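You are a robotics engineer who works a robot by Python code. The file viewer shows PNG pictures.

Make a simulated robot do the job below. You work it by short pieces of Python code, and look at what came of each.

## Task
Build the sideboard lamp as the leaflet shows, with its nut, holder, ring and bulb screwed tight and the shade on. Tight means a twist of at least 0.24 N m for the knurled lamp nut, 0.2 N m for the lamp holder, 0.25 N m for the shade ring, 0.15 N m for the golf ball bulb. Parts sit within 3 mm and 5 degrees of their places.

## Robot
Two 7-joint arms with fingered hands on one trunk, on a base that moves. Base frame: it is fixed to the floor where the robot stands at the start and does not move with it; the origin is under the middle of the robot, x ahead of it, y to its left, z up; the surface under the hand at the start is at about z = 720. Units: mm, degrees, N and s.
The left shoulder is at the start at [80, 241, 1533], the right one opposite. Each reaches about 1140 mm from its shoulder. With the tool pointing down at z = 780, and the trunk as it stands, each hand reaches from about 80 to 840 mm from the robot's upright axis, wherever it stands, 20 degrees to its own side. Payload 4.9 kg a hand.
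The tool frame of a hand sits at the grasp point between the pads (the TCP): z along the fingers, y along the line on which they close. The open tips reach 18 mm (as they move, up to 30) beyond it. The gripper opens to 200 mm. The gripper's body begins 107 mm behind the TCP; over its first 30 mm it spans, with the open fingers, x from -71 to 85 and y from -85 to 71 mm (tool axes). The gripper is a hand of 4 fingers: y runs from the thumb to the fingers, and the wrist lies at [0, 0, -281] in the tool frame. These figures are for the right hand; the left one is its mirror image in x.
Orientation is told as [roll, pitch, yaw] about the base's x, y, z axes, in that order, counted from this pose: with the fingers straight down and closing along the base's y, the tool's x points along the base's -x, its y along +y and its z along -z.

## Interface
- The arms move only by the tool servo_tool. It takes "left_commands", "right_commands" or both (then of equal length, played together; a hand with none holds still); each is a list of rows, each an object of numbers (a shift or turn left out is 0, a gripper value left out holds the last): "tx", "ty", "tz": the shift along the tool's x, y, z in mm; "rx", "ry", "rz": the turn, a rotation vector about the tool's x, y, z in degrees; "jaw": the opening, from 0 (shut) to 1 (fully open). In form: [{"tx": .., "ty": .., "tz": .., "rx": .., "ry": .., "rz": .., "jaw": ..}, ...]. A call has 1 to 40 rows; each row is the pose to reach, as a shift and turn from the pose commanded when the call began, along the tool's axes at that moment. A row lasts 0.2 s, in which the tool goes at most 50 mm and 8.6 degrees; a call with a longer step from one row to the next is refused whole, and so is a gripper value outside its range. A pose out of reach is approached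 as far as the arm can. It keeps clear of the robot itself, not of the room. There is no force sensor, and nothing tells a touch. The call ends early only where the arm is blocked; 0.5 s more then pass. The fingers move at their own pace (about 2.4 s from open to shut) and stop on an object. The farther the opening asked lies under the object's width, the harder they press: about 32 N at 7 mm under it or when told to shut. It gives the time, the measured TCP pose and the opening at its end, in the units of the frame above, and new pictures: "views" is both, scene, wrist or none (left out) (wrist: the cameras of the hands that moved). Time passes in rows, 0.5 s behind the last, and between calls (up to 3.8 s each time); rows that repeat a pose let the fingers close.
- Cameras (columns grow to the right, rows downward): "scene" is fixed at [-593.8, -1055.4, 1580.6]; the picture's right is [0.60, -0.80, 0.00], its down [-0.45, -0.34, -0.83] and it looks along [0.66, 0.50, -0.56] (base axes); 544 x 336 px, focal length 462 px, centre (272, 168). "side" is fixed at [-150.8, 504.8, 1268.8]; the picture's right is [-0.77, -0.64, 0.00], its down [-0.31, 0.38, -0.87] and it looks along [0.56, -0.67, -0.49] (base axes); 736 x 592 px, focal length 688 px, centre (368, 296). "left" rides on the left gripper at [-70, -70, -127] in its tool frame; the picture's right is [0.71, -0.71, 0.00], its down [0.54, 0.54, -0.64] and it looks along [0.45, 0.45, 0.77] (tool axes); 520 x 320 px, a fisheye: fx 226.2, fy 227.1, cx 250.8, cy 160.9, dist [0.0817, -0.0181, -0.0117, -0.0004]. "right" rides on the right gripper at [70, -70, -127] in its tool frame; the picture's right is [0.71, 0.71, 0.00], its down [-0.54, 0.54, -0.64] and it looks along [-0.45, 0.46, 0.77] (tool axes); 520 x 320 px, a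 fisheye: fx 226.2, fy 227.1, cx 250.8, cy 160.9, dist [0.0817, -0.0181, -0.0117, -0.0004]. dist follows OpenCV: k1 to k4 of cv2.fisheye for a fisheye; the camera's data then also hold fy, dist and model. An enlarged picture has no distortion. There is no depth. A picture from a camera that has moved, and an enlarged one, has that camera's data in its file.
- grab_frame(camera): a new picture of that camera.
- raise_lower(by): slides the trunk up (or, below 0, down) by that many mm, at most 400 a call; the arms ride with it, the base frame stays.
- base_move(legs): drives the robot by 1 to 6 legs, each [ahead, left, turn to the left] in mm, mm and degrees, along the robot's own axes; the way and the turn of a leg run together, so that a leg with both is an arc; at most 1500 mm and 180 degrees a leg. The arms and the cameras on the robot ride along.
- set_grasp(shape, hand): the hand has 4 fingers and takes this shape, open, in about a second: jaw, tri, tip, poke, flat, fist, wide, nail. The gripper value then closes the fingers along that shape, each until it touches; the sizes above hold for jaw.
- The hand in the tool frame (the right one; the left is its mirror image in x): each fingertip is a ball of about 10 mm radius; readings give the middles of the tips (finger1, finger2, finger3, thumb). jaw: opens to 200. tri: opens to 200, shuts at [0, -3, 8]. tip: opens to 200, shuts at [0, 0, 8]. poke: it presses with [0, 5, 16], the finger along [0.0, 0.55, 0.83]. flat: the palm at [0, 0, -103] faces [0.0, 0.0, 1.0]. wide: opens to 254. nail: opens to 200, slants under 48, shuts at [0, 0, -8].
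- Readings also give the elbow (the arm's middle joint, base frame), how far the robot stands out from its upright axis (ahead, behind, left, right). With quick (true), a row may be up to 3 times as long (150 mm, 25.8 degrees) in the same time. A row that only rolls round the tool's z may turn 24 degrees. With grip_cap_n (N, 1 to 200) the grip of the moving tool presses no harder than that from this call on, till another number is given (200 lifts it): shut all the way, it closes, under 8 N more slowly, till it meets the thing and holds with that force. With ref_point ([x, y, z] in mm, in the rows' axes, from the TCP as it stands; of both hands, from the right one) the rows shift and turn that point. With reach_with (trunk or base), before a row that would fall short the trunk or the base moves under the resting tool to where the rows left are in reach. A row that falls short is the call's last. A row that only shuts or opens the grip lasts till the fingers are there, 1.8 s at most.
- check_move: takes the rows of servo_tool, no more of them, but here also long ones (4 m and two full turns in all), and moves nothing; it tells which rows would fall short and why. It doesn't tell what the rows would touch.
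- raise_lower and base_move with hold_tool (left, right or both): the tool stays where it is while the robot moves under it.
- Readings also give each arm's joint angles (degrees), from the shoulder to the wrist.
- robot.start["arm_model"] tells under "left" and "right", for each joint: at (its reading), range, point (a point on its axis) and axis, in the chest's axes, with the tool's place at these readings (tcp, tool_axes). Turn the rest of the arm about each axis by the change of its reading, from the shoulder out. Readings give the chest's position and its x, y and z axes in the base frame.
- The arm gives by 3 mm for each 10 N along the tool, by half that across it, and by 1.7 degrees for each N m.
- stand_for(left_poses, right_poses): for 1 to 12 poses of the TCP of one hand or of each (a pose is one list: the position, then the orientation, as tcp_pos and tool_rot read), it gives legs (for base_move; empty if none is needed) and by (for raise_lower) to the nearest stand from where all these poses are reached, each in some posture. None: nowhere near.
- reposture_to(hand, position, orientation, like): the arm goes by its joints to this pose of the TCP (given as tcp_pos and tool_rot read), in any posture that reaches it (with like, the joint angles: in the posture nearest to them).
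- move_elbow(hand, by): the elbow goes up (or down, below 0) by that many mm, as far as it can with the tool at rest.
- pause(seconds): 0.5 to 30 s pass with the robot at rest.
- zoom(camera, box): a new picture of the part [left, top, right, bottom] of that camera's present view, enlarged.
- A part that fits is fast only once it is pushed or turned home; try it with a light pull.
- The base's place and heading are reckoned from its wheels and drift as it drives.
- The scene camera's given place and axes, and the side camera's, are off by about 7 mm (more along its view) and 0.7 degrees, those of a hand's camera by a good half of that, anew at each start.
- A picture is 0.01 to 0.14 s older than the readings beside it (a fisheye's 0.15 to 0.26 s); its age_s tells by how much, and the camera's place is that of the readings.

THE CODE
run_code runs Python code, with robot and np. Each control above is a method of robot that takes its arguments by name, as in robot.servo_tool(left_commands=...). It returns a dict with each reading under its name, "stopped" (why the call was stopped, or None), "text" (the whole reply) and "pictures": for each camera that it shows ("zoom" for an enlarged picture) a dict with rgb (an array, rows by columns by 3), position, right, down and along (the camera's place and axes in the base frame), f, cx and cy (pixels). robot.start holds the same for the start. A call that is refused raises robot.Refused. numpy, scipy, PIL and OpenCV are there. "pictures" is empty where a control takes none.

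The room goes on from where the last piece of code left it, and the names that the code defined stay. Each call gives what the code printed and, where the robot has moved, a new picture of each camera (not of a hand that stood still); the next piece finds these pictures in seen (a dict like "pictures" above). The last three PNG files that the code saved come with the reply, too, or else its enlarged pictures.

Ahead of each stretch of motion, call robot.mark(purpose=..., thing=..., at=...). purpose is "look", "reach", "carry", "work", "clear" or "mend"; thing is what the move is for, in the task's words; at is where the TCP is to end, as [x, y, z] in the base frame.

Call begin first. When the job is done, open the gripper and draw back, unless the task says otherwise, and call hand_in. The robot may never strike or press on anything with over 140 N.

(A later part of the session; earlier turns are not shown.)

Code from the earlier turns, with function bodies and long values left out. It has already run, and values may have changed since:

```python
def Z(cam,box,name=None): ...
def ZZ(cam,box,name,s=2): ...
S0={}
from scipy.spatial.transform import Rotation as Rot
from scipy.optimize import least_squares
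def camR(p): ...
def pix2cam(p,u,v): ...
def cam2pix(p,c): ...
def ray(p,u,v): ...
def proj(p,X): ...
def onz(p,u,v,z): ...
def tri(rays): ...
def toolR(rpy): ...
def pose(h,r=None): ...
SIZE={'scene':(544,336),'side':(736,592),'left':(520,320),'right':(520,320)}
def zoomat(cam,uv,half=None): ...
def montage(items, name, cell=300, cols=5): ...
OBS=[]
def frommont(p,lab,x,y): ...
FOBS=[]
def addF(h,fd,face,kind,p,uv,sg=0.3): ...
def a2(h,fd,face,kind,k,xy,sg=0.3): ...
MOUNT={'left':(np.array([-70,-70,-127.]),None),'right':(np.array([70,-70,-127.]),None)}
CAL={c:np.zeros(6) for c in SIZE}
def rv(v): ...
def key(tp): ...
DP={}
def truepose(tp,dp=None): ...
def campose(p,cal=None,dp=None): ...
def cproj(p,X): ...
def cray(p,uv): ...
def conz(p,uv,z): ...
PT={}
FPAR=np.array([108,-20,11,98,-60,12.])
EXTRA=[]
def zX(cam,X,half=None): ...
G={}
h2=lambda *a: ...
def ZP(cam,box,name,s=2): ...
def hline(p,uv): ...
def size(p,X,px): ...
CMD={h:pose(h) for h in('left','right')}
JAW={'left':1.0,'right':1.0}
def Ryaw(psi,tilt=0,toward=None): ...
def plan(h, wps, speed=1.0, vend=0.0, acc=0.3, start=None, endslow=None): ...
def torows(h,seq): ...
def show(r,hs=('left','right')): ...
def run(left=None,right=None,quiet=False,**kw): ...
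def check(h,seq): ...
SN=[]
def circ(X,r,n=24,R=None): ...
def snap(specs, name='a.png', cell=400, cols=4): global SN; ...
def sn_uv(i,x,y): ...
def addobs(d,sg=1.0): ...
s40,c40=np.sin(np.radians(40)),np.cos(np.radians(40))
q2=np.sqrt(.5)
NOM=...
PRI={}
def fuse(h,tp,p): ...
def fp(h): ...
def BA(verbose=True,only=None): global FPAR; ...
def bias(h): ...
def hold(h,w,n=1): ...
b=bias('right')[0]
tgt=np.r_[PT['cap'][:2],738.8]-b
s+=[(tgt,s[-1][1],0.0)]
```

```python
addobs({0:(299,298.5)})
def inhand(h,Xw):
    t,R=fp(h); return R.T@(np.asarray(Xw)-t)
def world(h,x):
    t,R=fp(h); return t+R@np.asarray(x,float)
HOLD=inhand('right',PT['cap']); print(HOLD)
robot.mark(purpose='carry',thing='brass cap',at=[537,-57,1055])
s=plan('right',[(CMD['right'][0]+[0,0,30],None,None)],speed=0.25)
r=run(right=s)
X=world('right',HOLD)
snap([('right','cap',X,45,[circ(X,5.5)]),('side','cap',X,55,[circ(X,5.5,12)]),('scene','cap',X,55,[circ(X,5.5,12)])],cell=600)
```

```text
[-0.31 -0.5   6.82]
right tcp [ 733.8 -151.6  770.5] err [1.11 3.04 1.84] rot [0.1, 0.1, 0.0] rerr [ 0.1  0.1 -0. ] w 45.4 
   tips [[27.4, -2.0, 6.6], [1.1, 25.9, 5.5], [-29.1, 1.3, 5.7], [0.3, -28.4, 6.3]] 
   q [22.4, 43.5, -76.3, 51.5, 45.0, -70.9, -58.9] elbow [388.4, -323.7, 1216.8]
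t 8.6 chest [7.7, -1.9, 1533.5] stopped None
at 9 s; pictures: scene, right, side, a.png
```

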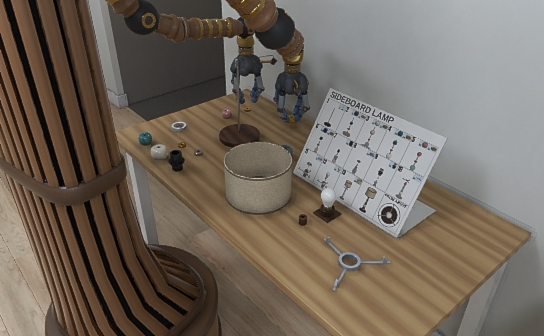

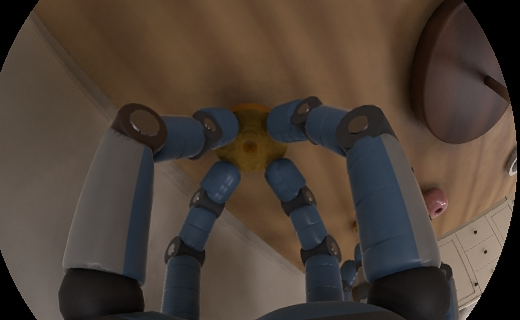

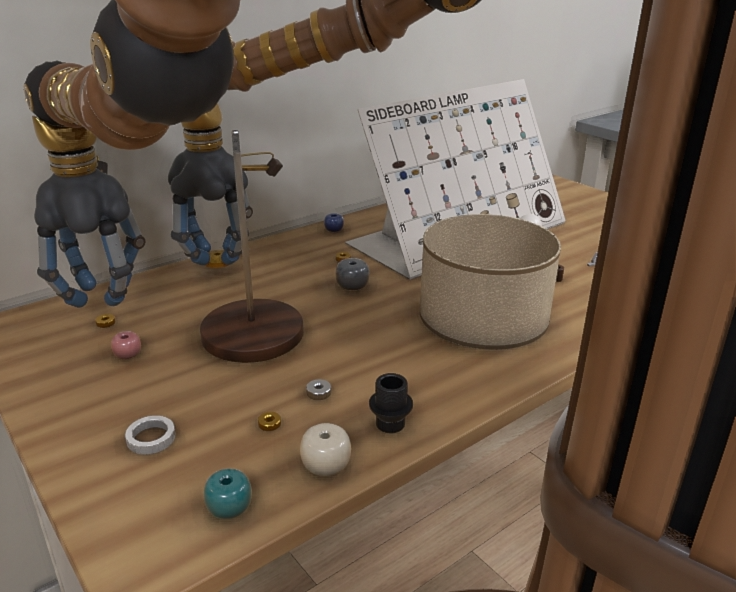

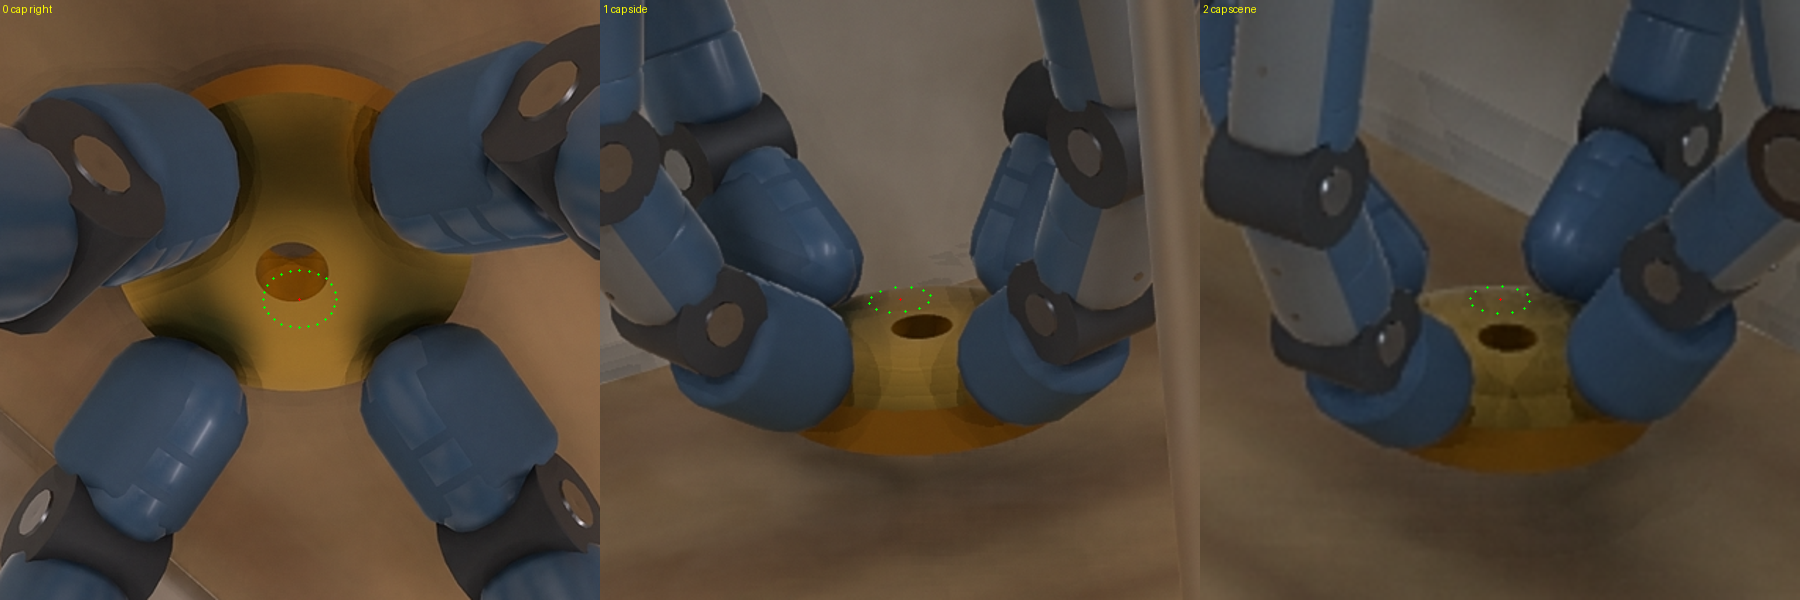

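```python
snap([('right','cap',X,55,[circ(X,5.5)]),('side','cap',X-[0,0,15],65,[circ(X,5.5,12)]),('scene','cap',X-[0,0,15],65,[circ(X,5.5,12)])],cell=600)
```

```text
at 9 s; pictures: a.png
```

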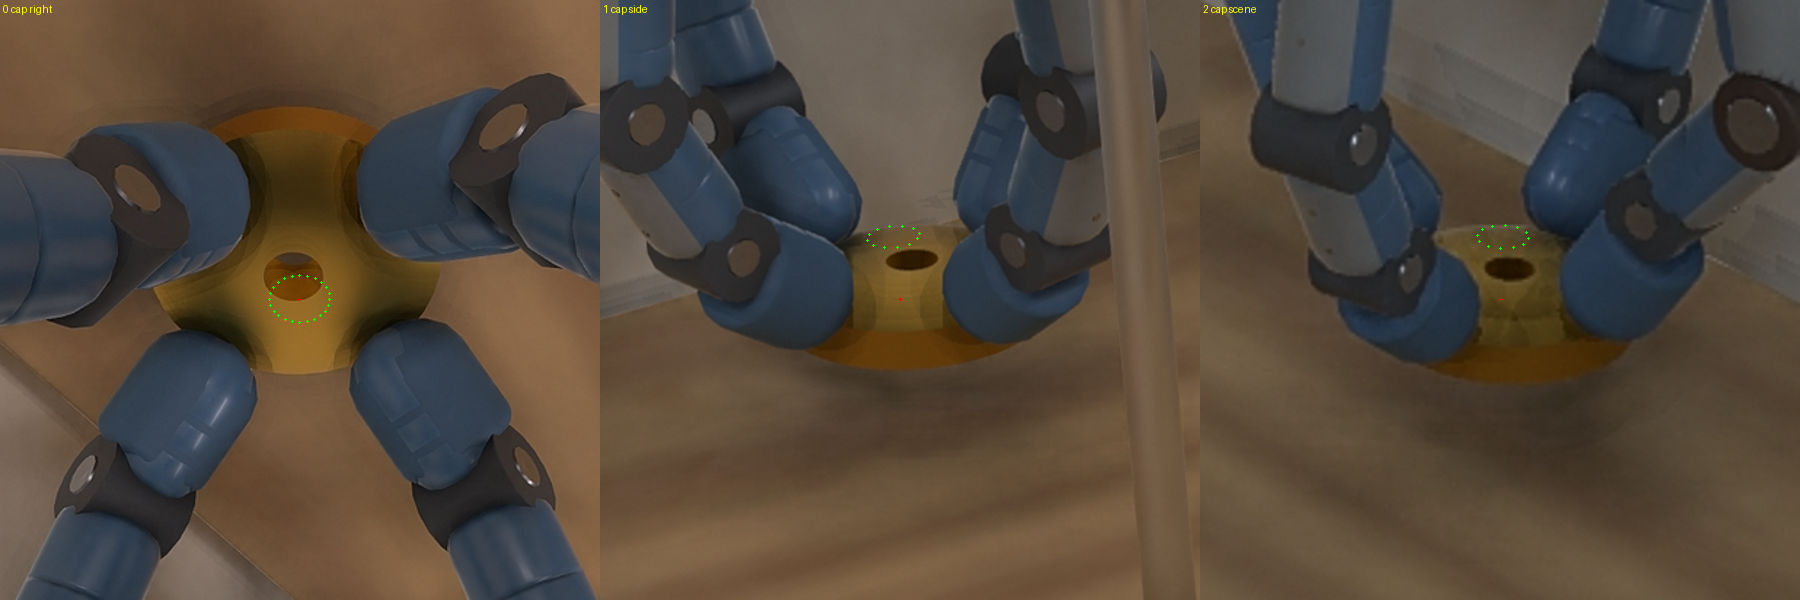

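```python
Xc,e=tri([cray(SN[1][1],sn_uv(1,911.5,260)),cray(SN[2][1],sn_uv(2,1510,269))]);print(Xc,e,bias('right'),fp('right')[0])
dz=Xc[2]-PT['cap'][2]
robot.mark(purpose='mend',thing='brass cap',at=[733,-154,737.5])
t=CMD['right'][0]; R=CMD['right'][1]
s=plan('right',[(t-[0,0,dz],None,None)],speed=0.25)
s=[(a,b,None) for a,b,c in s]
t1=s[-1][0]; t2=np.r_[Xc[0]-0.7,Xc[1]-1.0,736.6]
s+=[(t1,R,66/200),(t1*.4+t2*.6,R,66/200),(t2,R,66/200)]
r=run(right=s)
print(bias('right'))
X=np.r_[Xc[:2],PT['cap'][2]]
snap([('right','cap',X,55,[circ(X,5.5)]),('side','cap',X,55,[circ(X,5.5,12)]),('scene','cap',X,55,[circ(X,5.5,12)])],cell=600)
```

```text
[ 733.05 -154.68  757.63] [0.0, 0.0] (array([1.43, 3.47, 1.97]), array([0.11, 0.06, 0.02])) [ 734.11 -151.17  770.63]
right tcp [ 731.1 -154.4  738.9] err [-1.25  1.28  2.3 ] rot [0.1, 0.1, 0.0] rerr [ 0.1  0.1 -0. ] w 67.3 
   tips [[43.5, -0.8, 8.5], [0.2, 43.1, 8.1], [-43.2, 0.2, 7.9], [0.0, -42.0, 7.8]] 
   q [18.3, 43.2, -74.6, 43.7, 46.1, -66.2, -61.6] elbow [392.3, -303.0, 1216.6]
t 11.0 chest [7.9, -1.0, 1533.6] stopped None
(array([-0.67,  1.77,  2.28]), array([0.08, 0.11, 0.  ]))
at 11 s; pictures: scene, right, side, a.png
```

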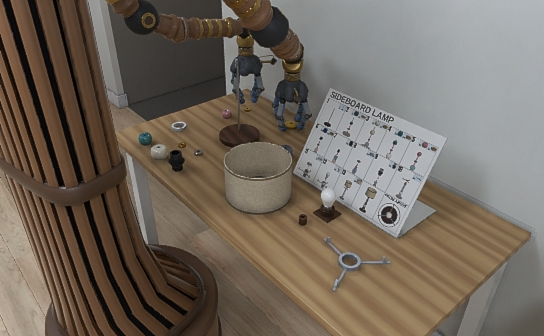

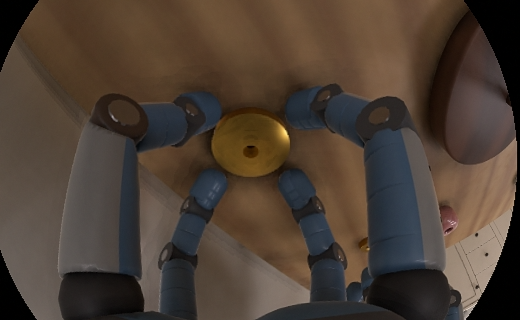

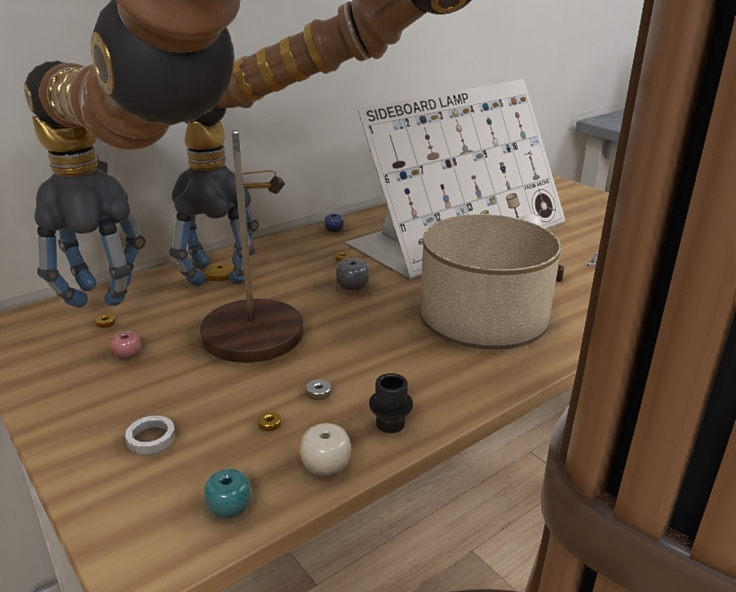

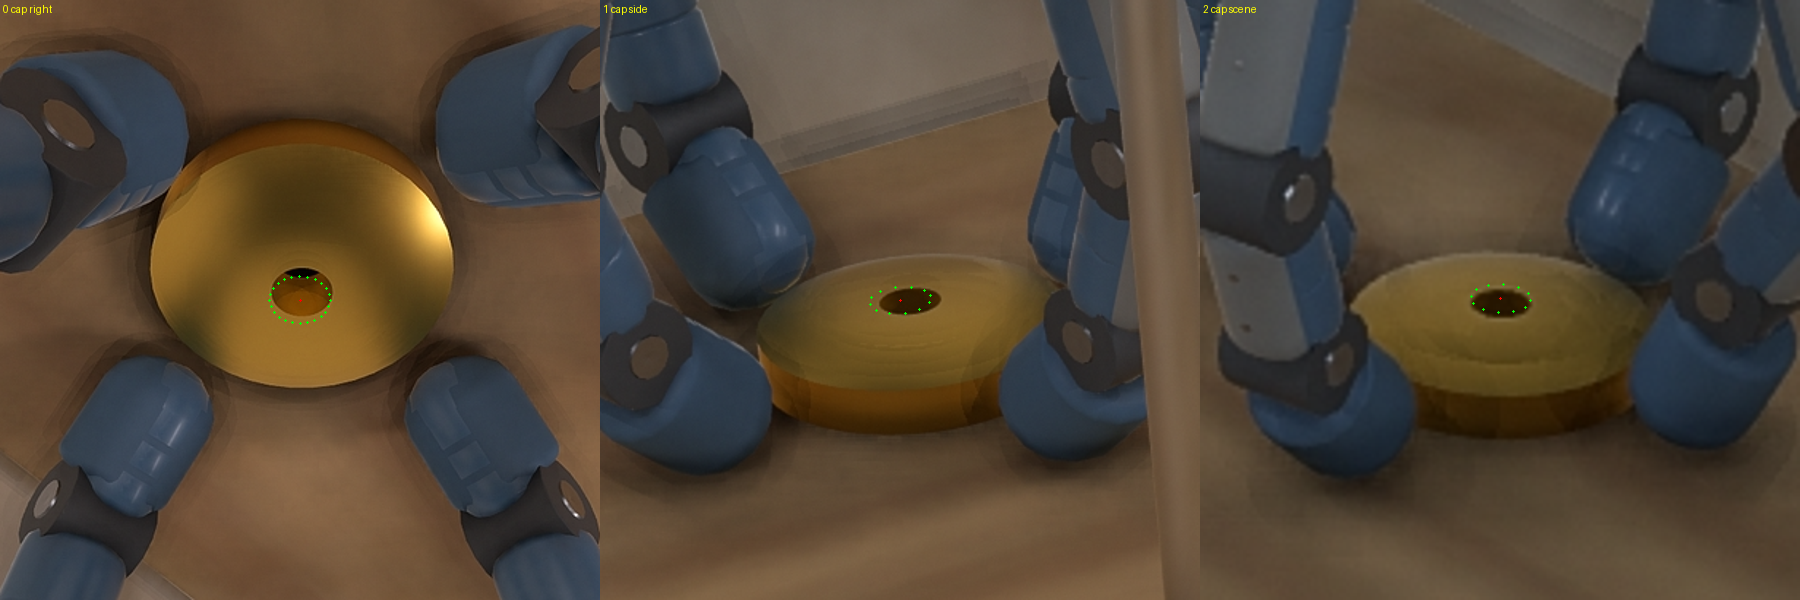

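```python
t=CMD['right'][0]+[0,-1.0,0.6]; R=CMD['right'][1]
r=run(right=[(t,R,66/200),(t,R,51.5/200),(t,R,51.5/200)],grip_cap_n=8)
print(bias('right'))
X=np.array([731.75,-155.7,732.9])
snap([('right','cap',X,45,[circ(X,5.5)]),('side','cap',X,55,[circ(X,5.5,12)]),('scene','cap',X,55,[circ(X,5.5,12)])],cell=600)
```

```text
right tcp [ 731.1 -155.4  738.1] err [-1.25  1.28  0.9 ] rot [0.1, 0.2, 0.0] rerr [ 0.1  0.2 -0. ] w 56.3 
   tips [[34.2, 0.5, 6.3], [0.0, 33.8, 6.5], [-33.7, -0.4, 6.4], [0.0, -33.5, 7.4]] 
   q [18.4, 43.2, -74.6, 43.6, 46.1, -66.2, -61.8] elbow [392.3, -303.0, 1216.6]
t 12.1 chest [7.1, -1.7, 1532.6] stopped None
(array([-0.48,  1.5 ,  1.47]), array([0.13, 0.18, 0.04]))
at 12 s; pictures: scene, right, side, a.png
```

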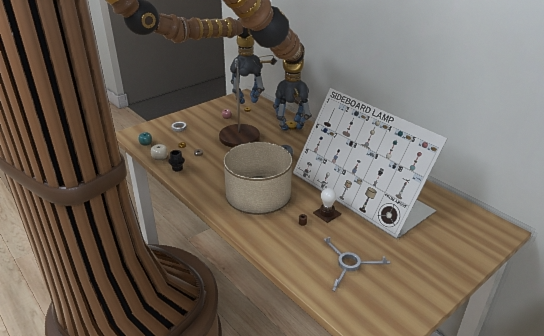

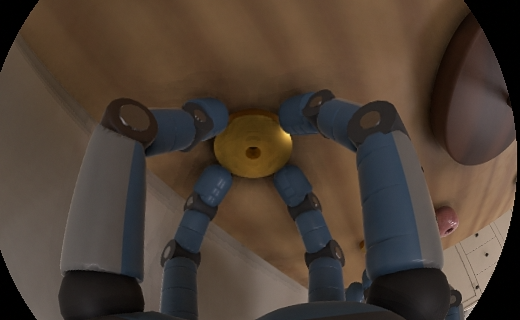

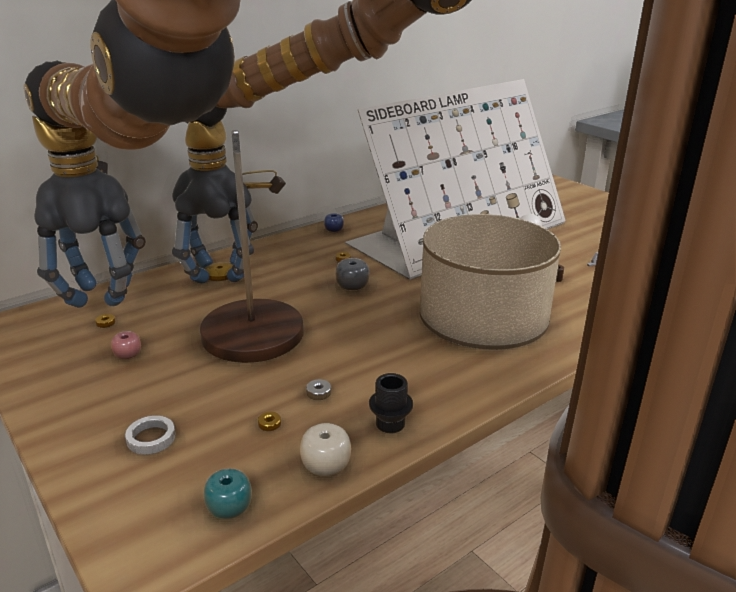

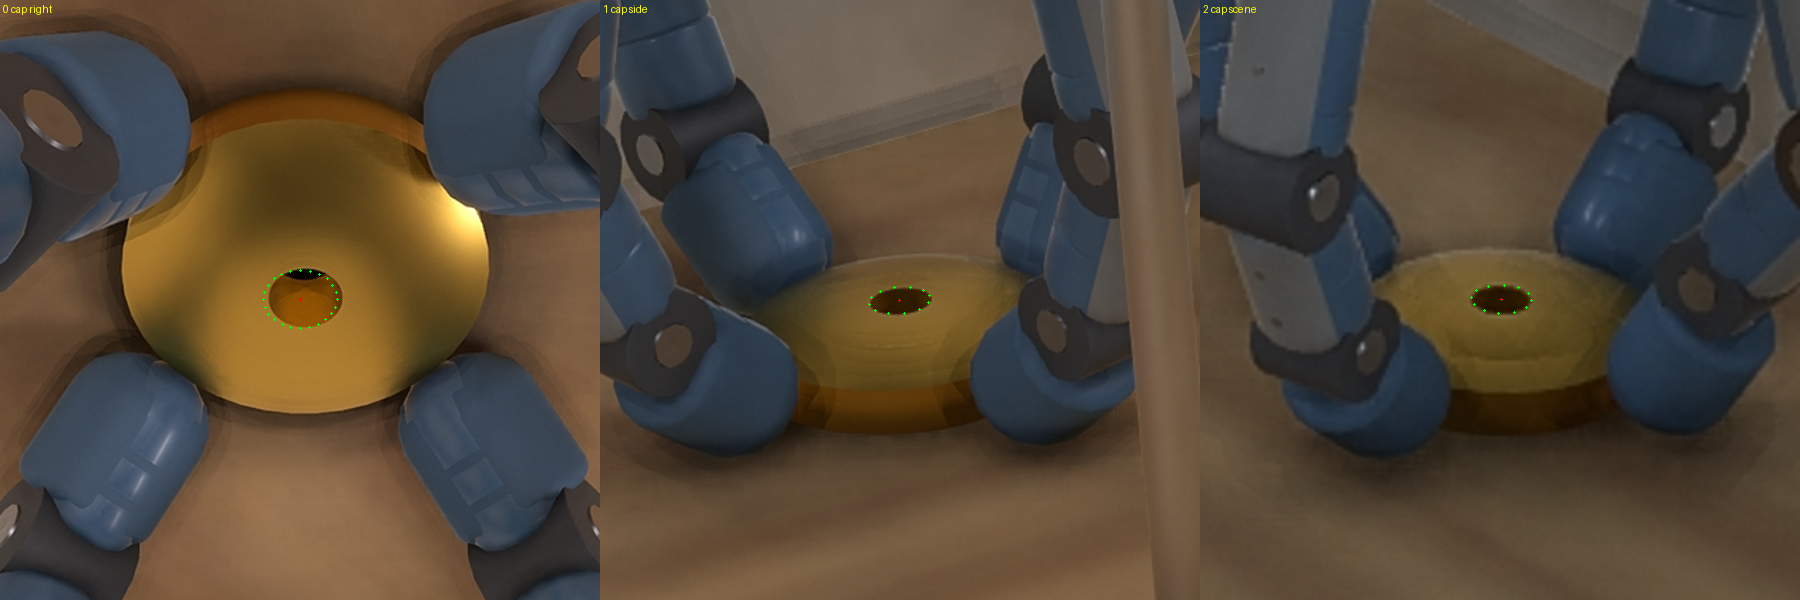

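```python
HOLD=inhand('right',X); print(HOLD)
robot.mark(purpose='carry',thing='brass cap',at=[537,-57,1055])
s=plan('right',[(CMD['right'][0]+[0,0,30],None,None)],speed=0.17)
r=run(right=s); print(bias('right'))
X=world('right',HOLD)
snap([('right','cap',X,45,[circ(X,5.5)]),('side','cap',X,55,[circ(X,5.5,12)]),('scene','cap',X,55,[circ(X,5.5,12)])],cell=600)
```

```text
[ 0.11 -0.53  5.77]
right tcp [ 732.3 -156.3  769.4] err [-0.05  0.38  2.2 ] rot [0.1, 0.1, 0.0] rerr [ 0.1  0.1 -0. ] w 52.3 
   tips [[35.3, -0.1, 8.2], [0.3, 34.8, 7.6], [-35.5, -0.6, 7.8], [-0.3, -35.6, 8.0]] 
   q [23.0, 43.8, -77.4, 51.8, 45.5, -70.7, -58.7] elbow [386.2, -327.3, 1215.8]
t 13.6 chest [7.6, -0.5, 1533.6] stopped None
(array([-0.13,  1.45,  1.89]), array([0.11, 0.12, 0.01]))
at 14 s; pictures: scene, right, side, a.png
```

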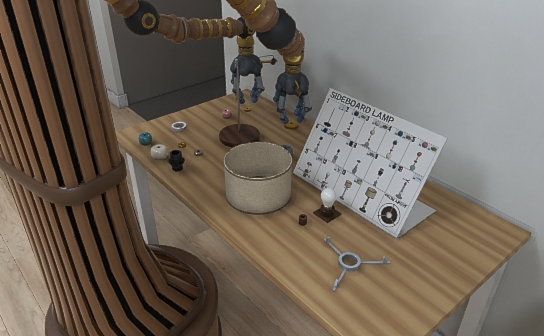

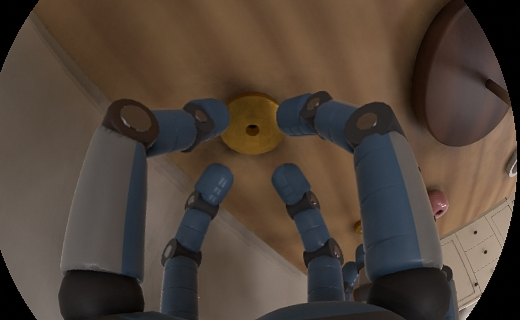

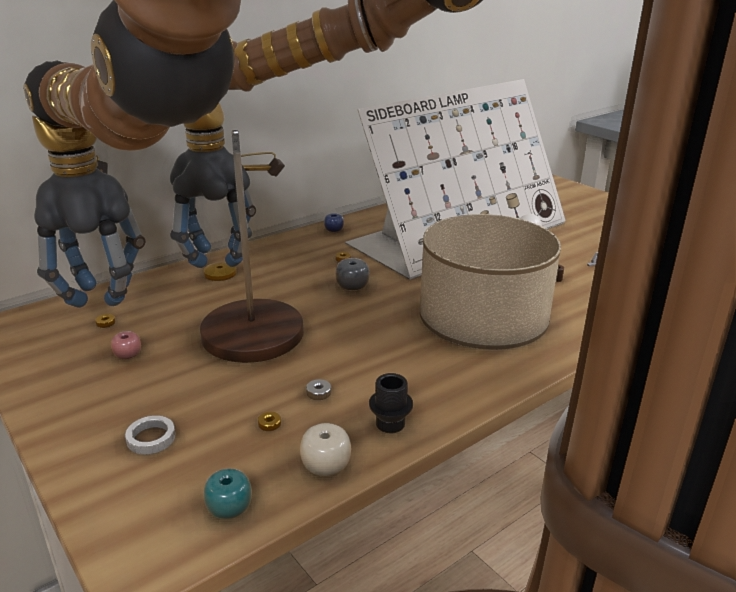

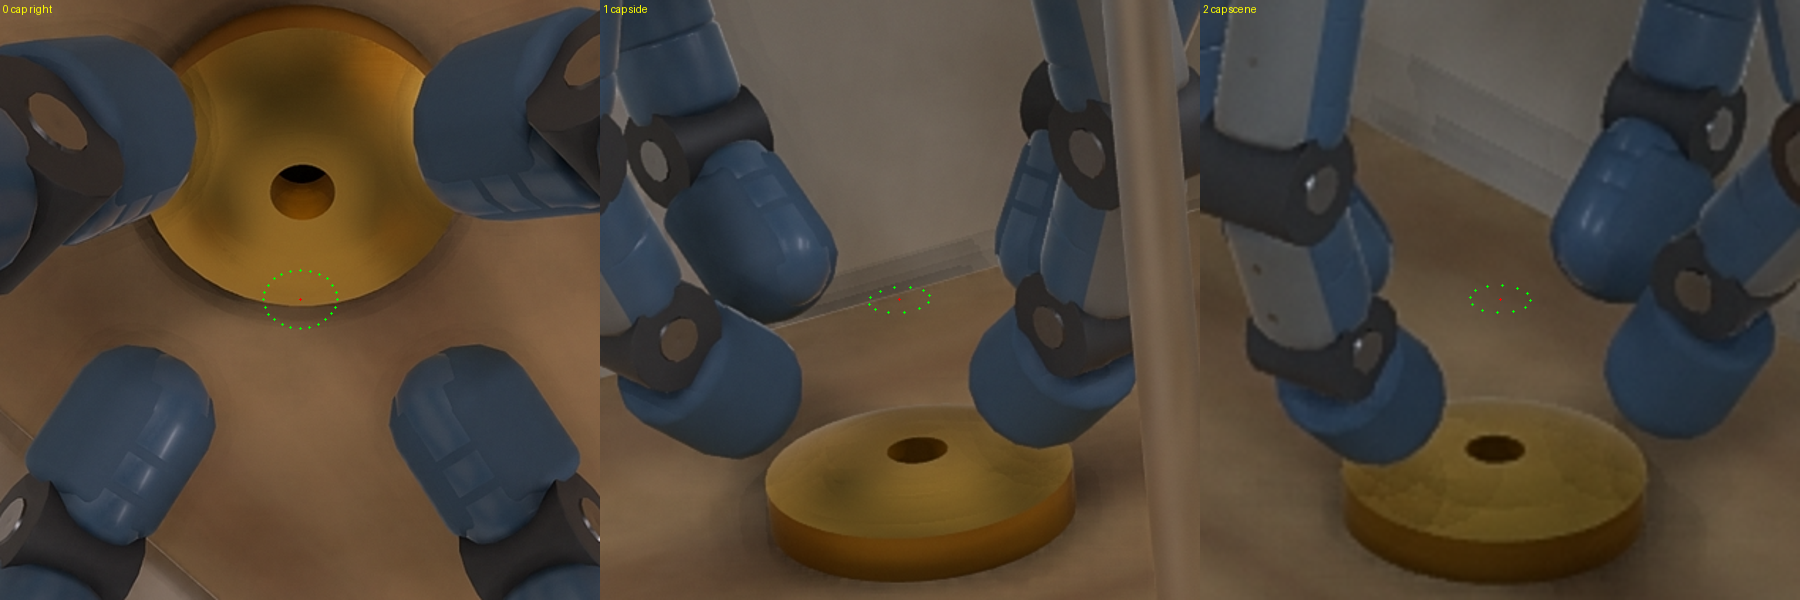

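```python
Xc,e=tri([cray(SN[1][1],sn_uv(1,917,450)),cray(SN[2][1],sn_uv(2,1495,449.5))]);print(Xc,e, tri([cray(SN[0][1],sn_uv(0,302.5,192)),cray(SN[1][1],sn_uv(1,917,450)),cray(SN[2][1],sn_uv(2,1495,449.5))]))
def cz(X,z): return np.r_[X[:2],z]
ov=[circ(cz(Xc,728.5),27.9,48),circ(cz(Xc,720),27.9,48),circ(Xc,5.5,12)]
sp=PT['spA']; ov2=[circ(cz(sp,729.1),14,36),circ(cz(sp,720),14,36)]
snap([('right','cap',Xc,36,ov),('side','cap',Xc,36,ov),('scene','cap',Xc,36,ov),('left','sp',sp,20,ov2),('side','sp',sp,20,ov2),('side','spB',PT['spB'],20,[circ(PT['spB'],14,36),circ(cz(PT['spB'],720),14,36)])],cell=600,cols=3)
```

```text
[ 731.87 -155.79  732.78] [0.1, 0.1] (array([ 731.83, -155.52,  732.93]), [0.5, 0.2, 0.3])
at 14 s; pictures: a.png
```

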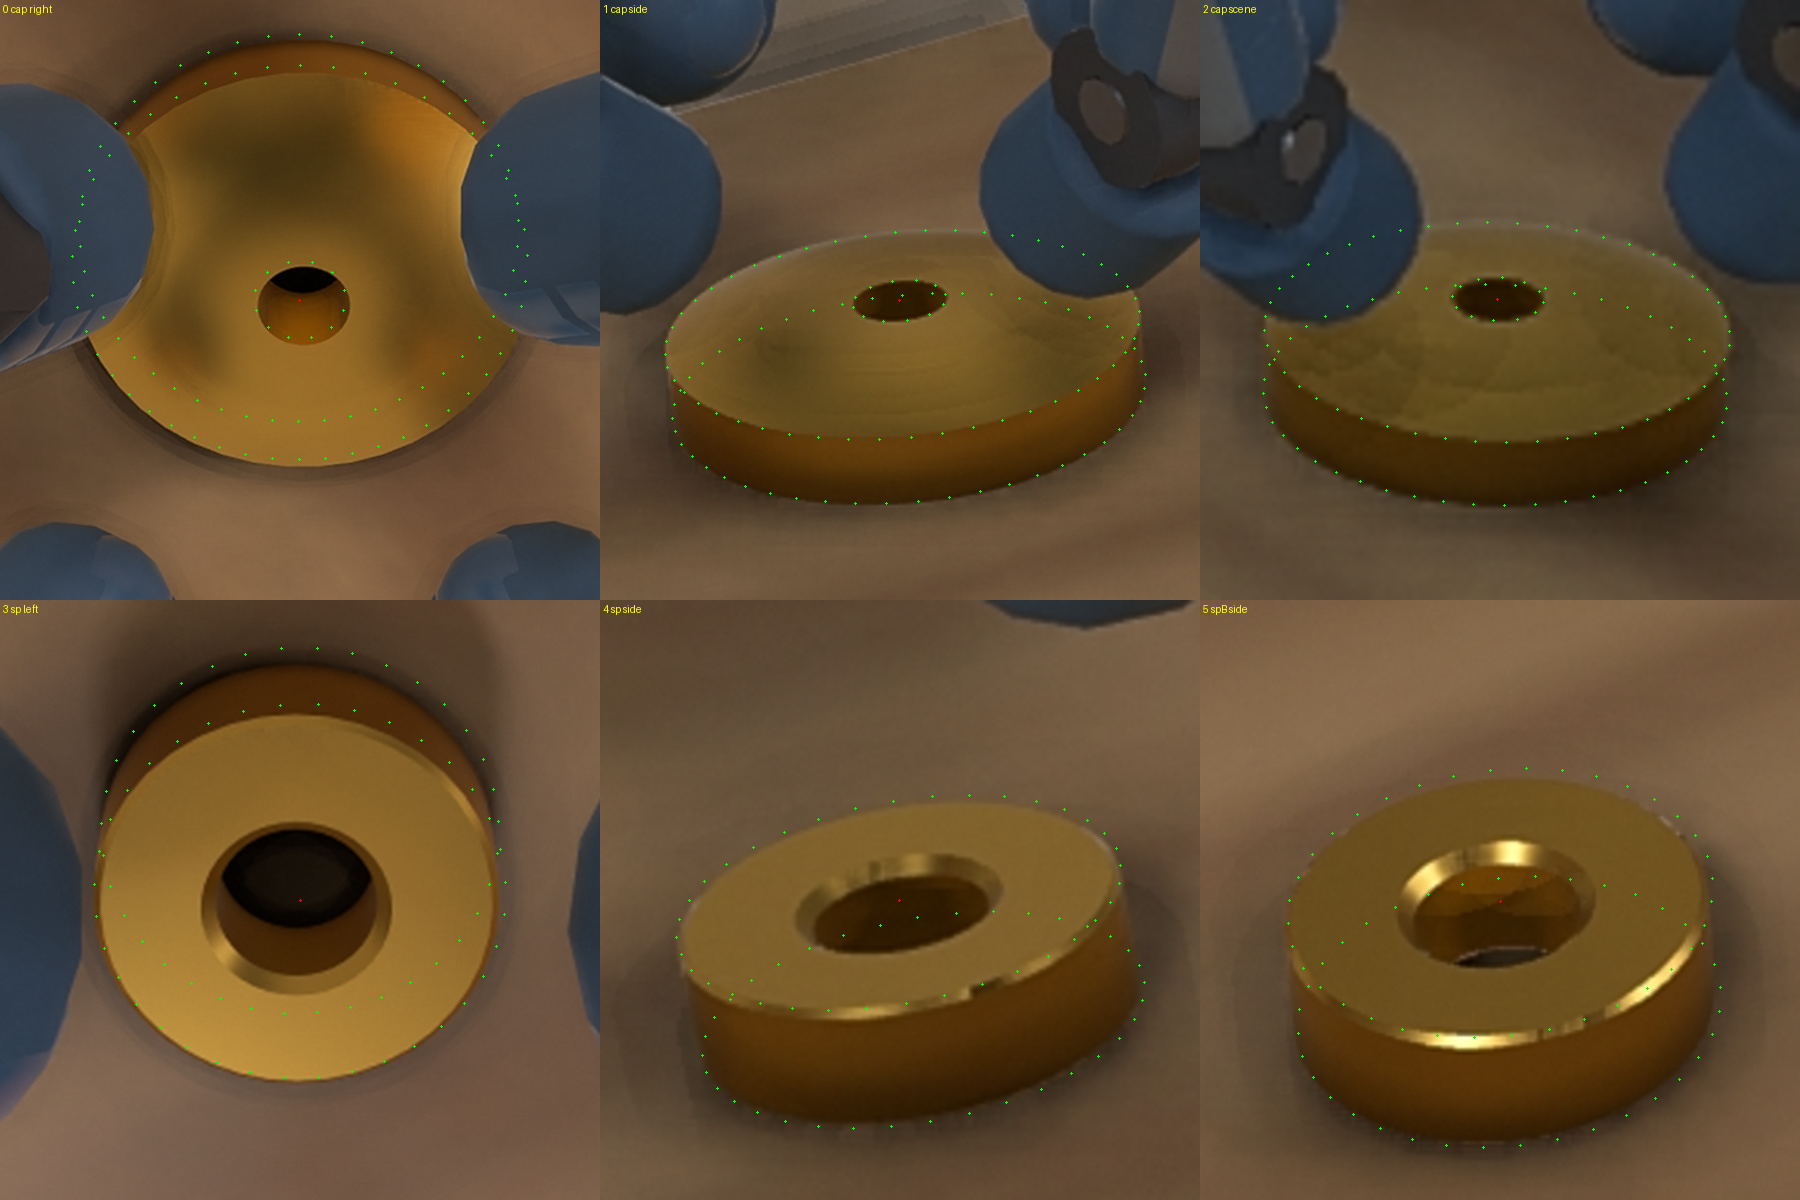

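```python
robot.mark(purpose='mend',thing='brass cap',at=[731.8,-155.7,737])
t=np.array([731.85,-157.1,733.8]); R=CMD['right'][1]
t0=CMD['right'][0]
s=[(t0,R,64/200)]
JAW['right']=64/200
s+=plan('right',[(t,None,64)],speed=0.2)
r=run(right=s); print(bias('right'),fp('right')[0])
snap([('right','cap',Xc,45,[circ(Xc,5.5)]),('side','cap',Xc,55,[circ(Xc,5.5,12)]),('scene','cap',Xc,55,[circ(Xc,5.5,12)])],cell=600)
```

```text
right tcp [ 732.2 -157.6  739.6] err [ 0.35 -0.5   5.8 ] rot [0.2, 0.2, 0.0] rerr [ 0.2  0.2 -0. ] w 65.0 
   tips [[42.7, 0.0, 7.9], [-0.4, 41.6, 8.4], [-41.9, 0.3, 7.9], [-0.3, -40.5, 8.7]] 
   q [18.5, 43.6, -75.4, 43.4, 47.1, -65.9, -61.9] elbow [394.3, -304.6, 1213.2]
t 15.5 chest [6.3, -0.4, 1532.3] stopped None
(array([0.19, 0.94, 5.16]), array([0.19, 0.17, 0.03])) [ 732.04 -156.16  738.96]
at 15 s; pictures: scene, right, side, a.png
```

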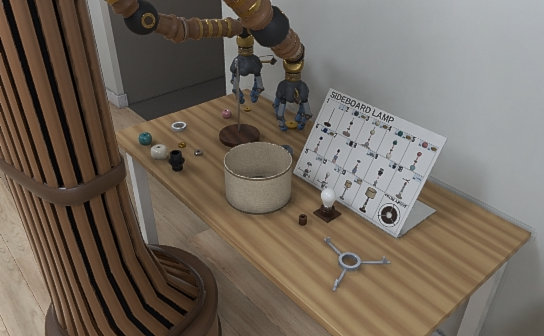

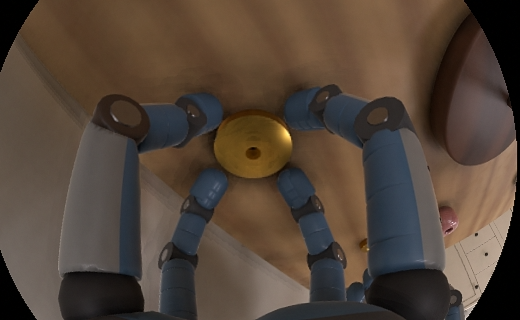

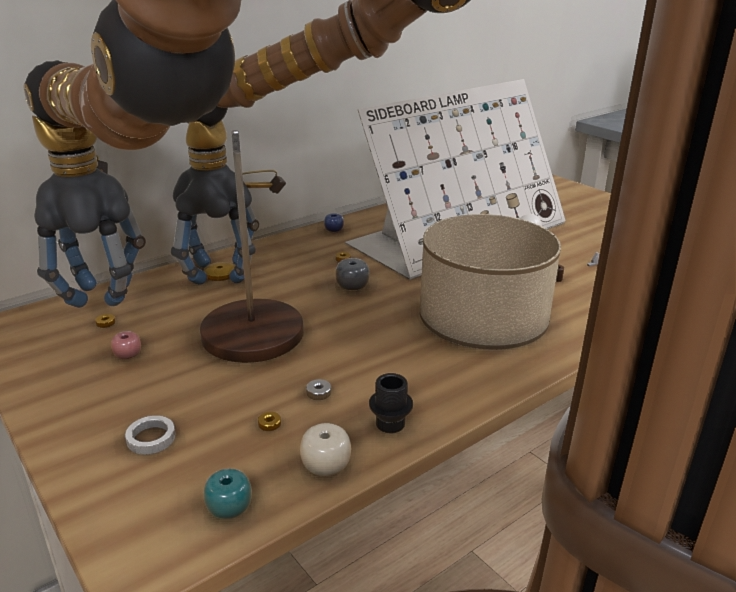

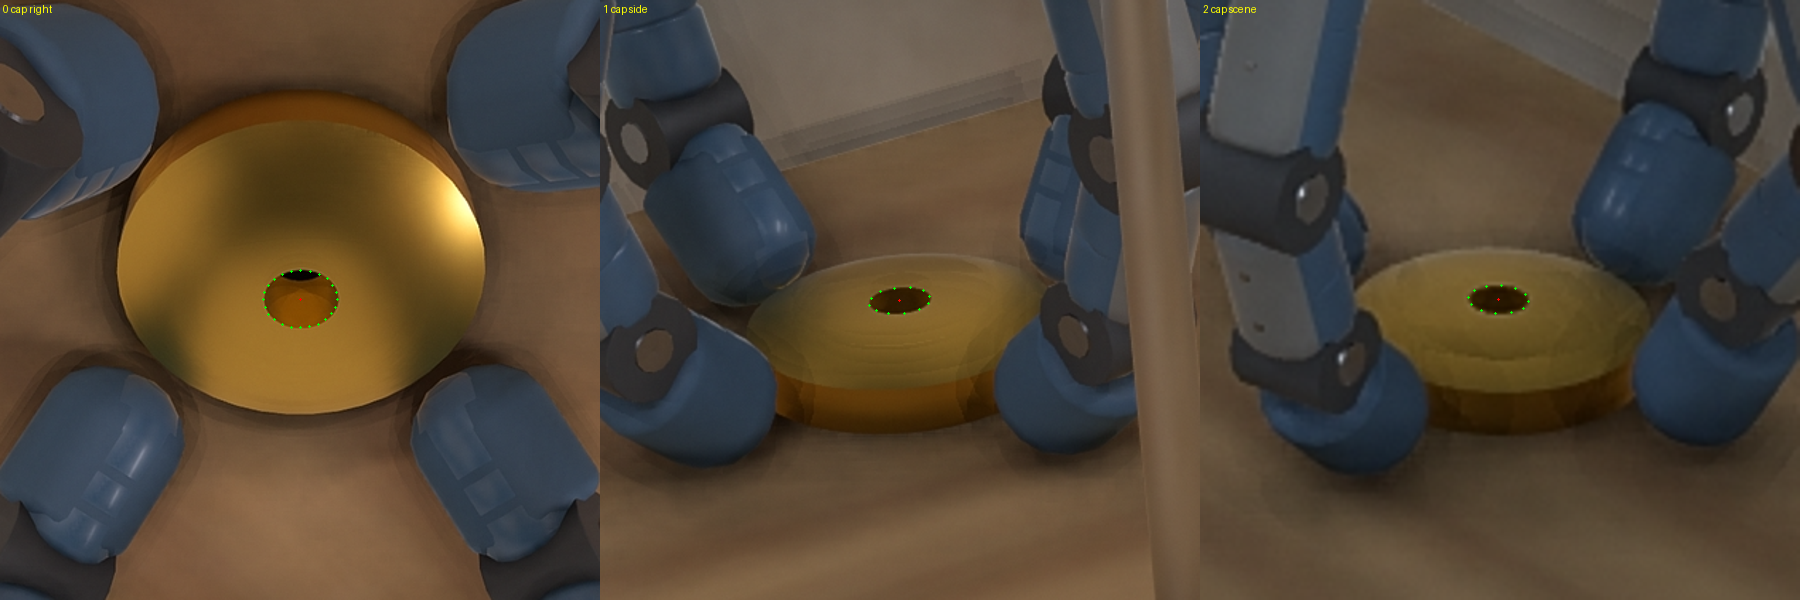

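```python
t=np.array([731.85,-157.1,736.2]); R=CMD['right'][1]
r=run(right=[(t,R,64/200),(t,R,0),(t,R,0),(t,R,0)],grip_cap_n=6)
robot.mark(purpose='carry',thing='brass cap',at=[537,-57,1055])
r=run(right=[(t+[0,0,dz],R,None) for dz in (3,7,11,14,15,15,15,15)]); print(bias('right'))
X=world('right',[0,0,6.2])
snap([('right','cap',X,45,[circ(X,5.5)]),('side','cap',X,55,[circ(X,5.5,12)]),('scene','cap',X,55,[circ(X,5.5,12)])],cell=600)
```

```text
right tcp [ 732.6 -157.8  739.9] err [ 0.75 -0.7   3.7 ] rot [0.0, 0.0, 0.0] rerr [0. 0. 0.] w 49.1 
   tips [[33.4, 0.2, 8.7], [-0.1, 34.4, 8.0], [-32.4, 0.1, 8.0], [0.1, -32.9, 7.4]] 
   q [18.9, 43.5, -75.6, 44.2, 46.5, -66.1, -61.3] elbow [392.3, -305.6, 1213.5]
t 16.8 chest [7.1, -0.8, 1531.9] stopped None
right tcp [ 731.3 -155.5  752.5] err [-0.55  1.6   1.3 ] rot [0.1, 0.1, 0.0] rerr [ 0.1  0.1 -0. ] w 17.4 
   tips [[20.3, -0.3, 9.0], [-0.4, 19.6, 7.9], [-18.4, -0.5, 8.6], [0.4, -18.9, 7.8]] 
   q [20.9, 43.4, -76.0, 48.0, 45.6, -68.5, -60.2] elbow [386.9, -313.4, 1213.2]
t 18.9 chest [7.2, -0.8, 1532.0] stopped None
(array([-0.16,  2.11,  1.58]), array([ 0.12,  0.15, -0.03]))
at 19 s; pictures: scene, right, side, a.png
```

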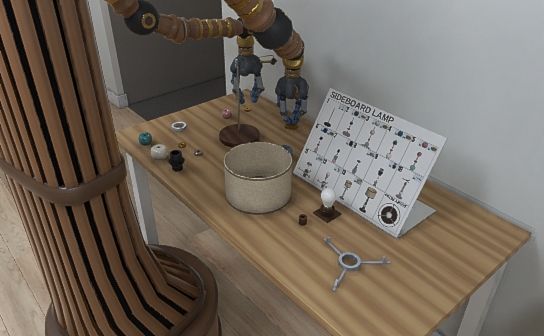

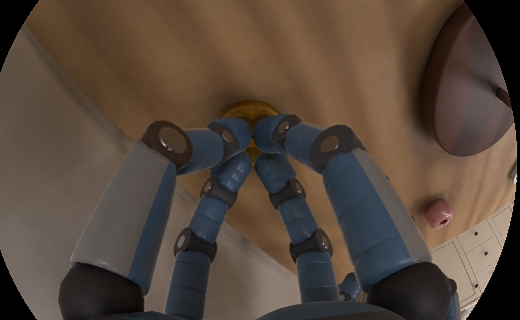

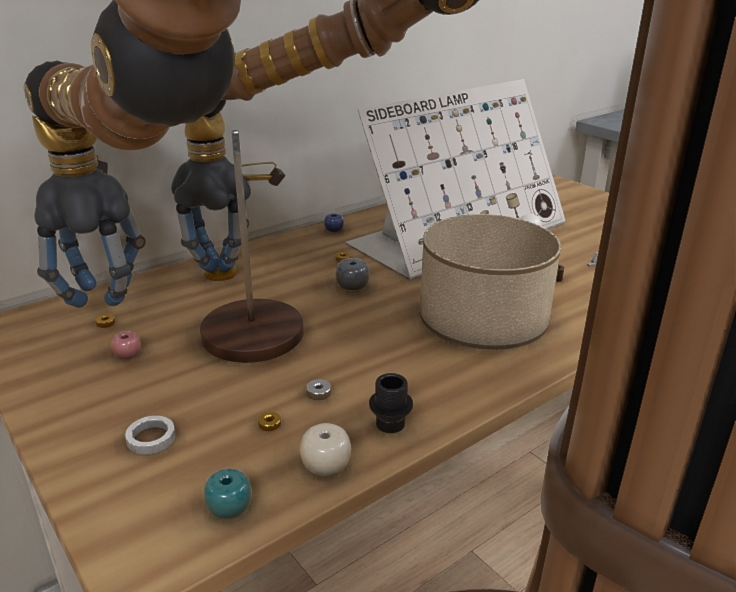

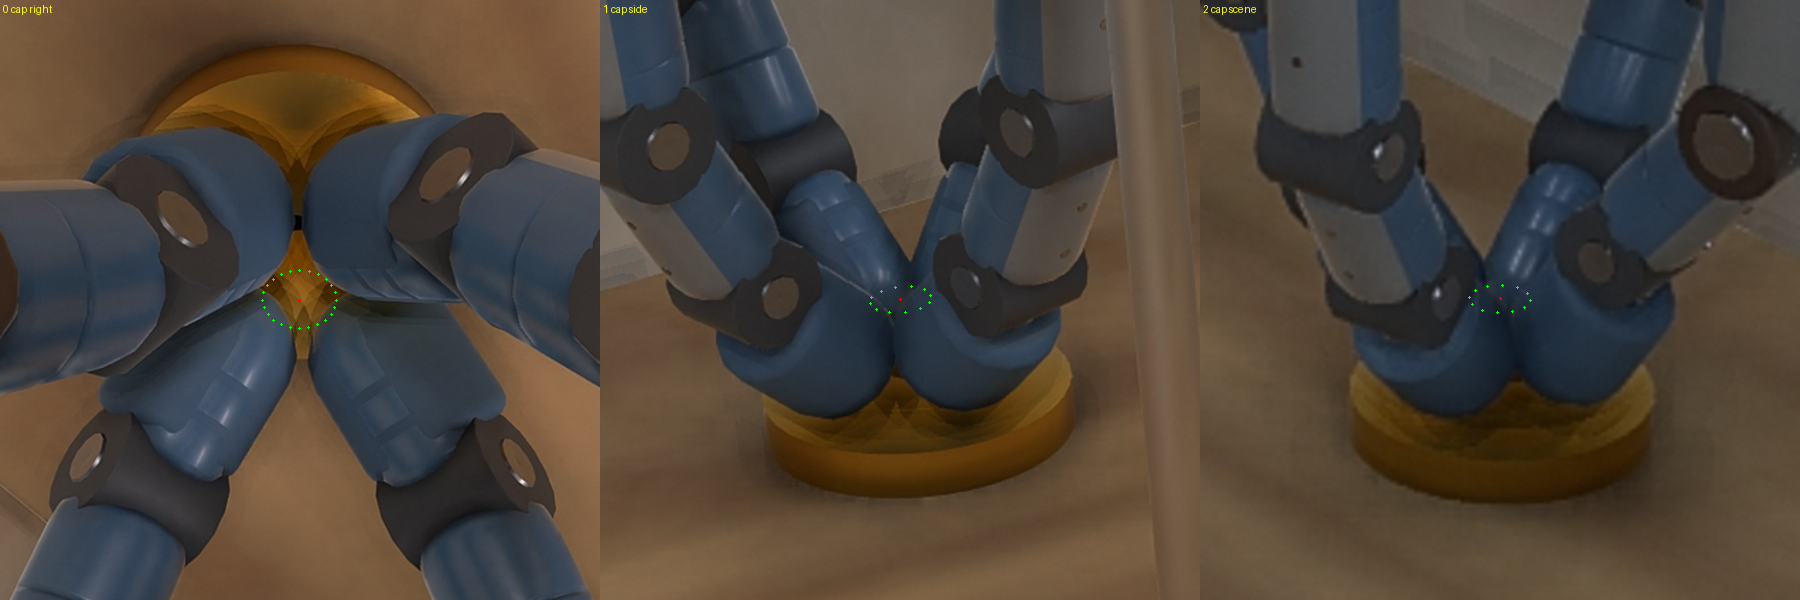

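```python
robot.mark(purpose='mend',thing='brass cap',at=[731.8,-155.7,739.6])
t0=CMD['right'][0]; R=CMD['right'][1]; t=np.array([731.9,-157.3,738.0])
r=run(right=[(t0,R,64/200),(t0*.6+t*.4,R,64/200),(t0*.2+t*.8,R,64/200),(t,R,64/200),(t,R,64/200),(t,R,0),(t,R,0),(t,R,0),(t,R,0),(t,R,0)],grip_cap_n=18);print(bias('right'))
X=Xc
snap([('right','cap',X,45,[circ(X,5.5)]),('side','cap',X,55,[circ(X,5.5,12)]),('scene','cap',X,55,[circ(X,5.5,12)])],cell=600)
```

```text
right tcp [ 732.5 -156.1  741.2] err [0.6 1.2 3.2] rot [0.1, 0.1, 0.0] rerr [ 0.1  0.1 -0. ] w 47.3 
   tips [[31.1, 0.0, 7.1], [0.1, 30.0, 6.8], [-30.3, 0.0, 7.1], [-0.1, -32.6, 6.8]] 
   q [18.9, 43.4, -75.2, 44.5, 46.2, -66.5, -61.4] elbow [389.6, -303.3, 1217.5]
t 22.6 chest [7.0, -0.8, 1532.0] stopped None
(array([0.07, 1.88, 3.25]), array([0.09, 0.1 , 0.04]))
at 23 s; pictures: scene, right, side, a.png
```

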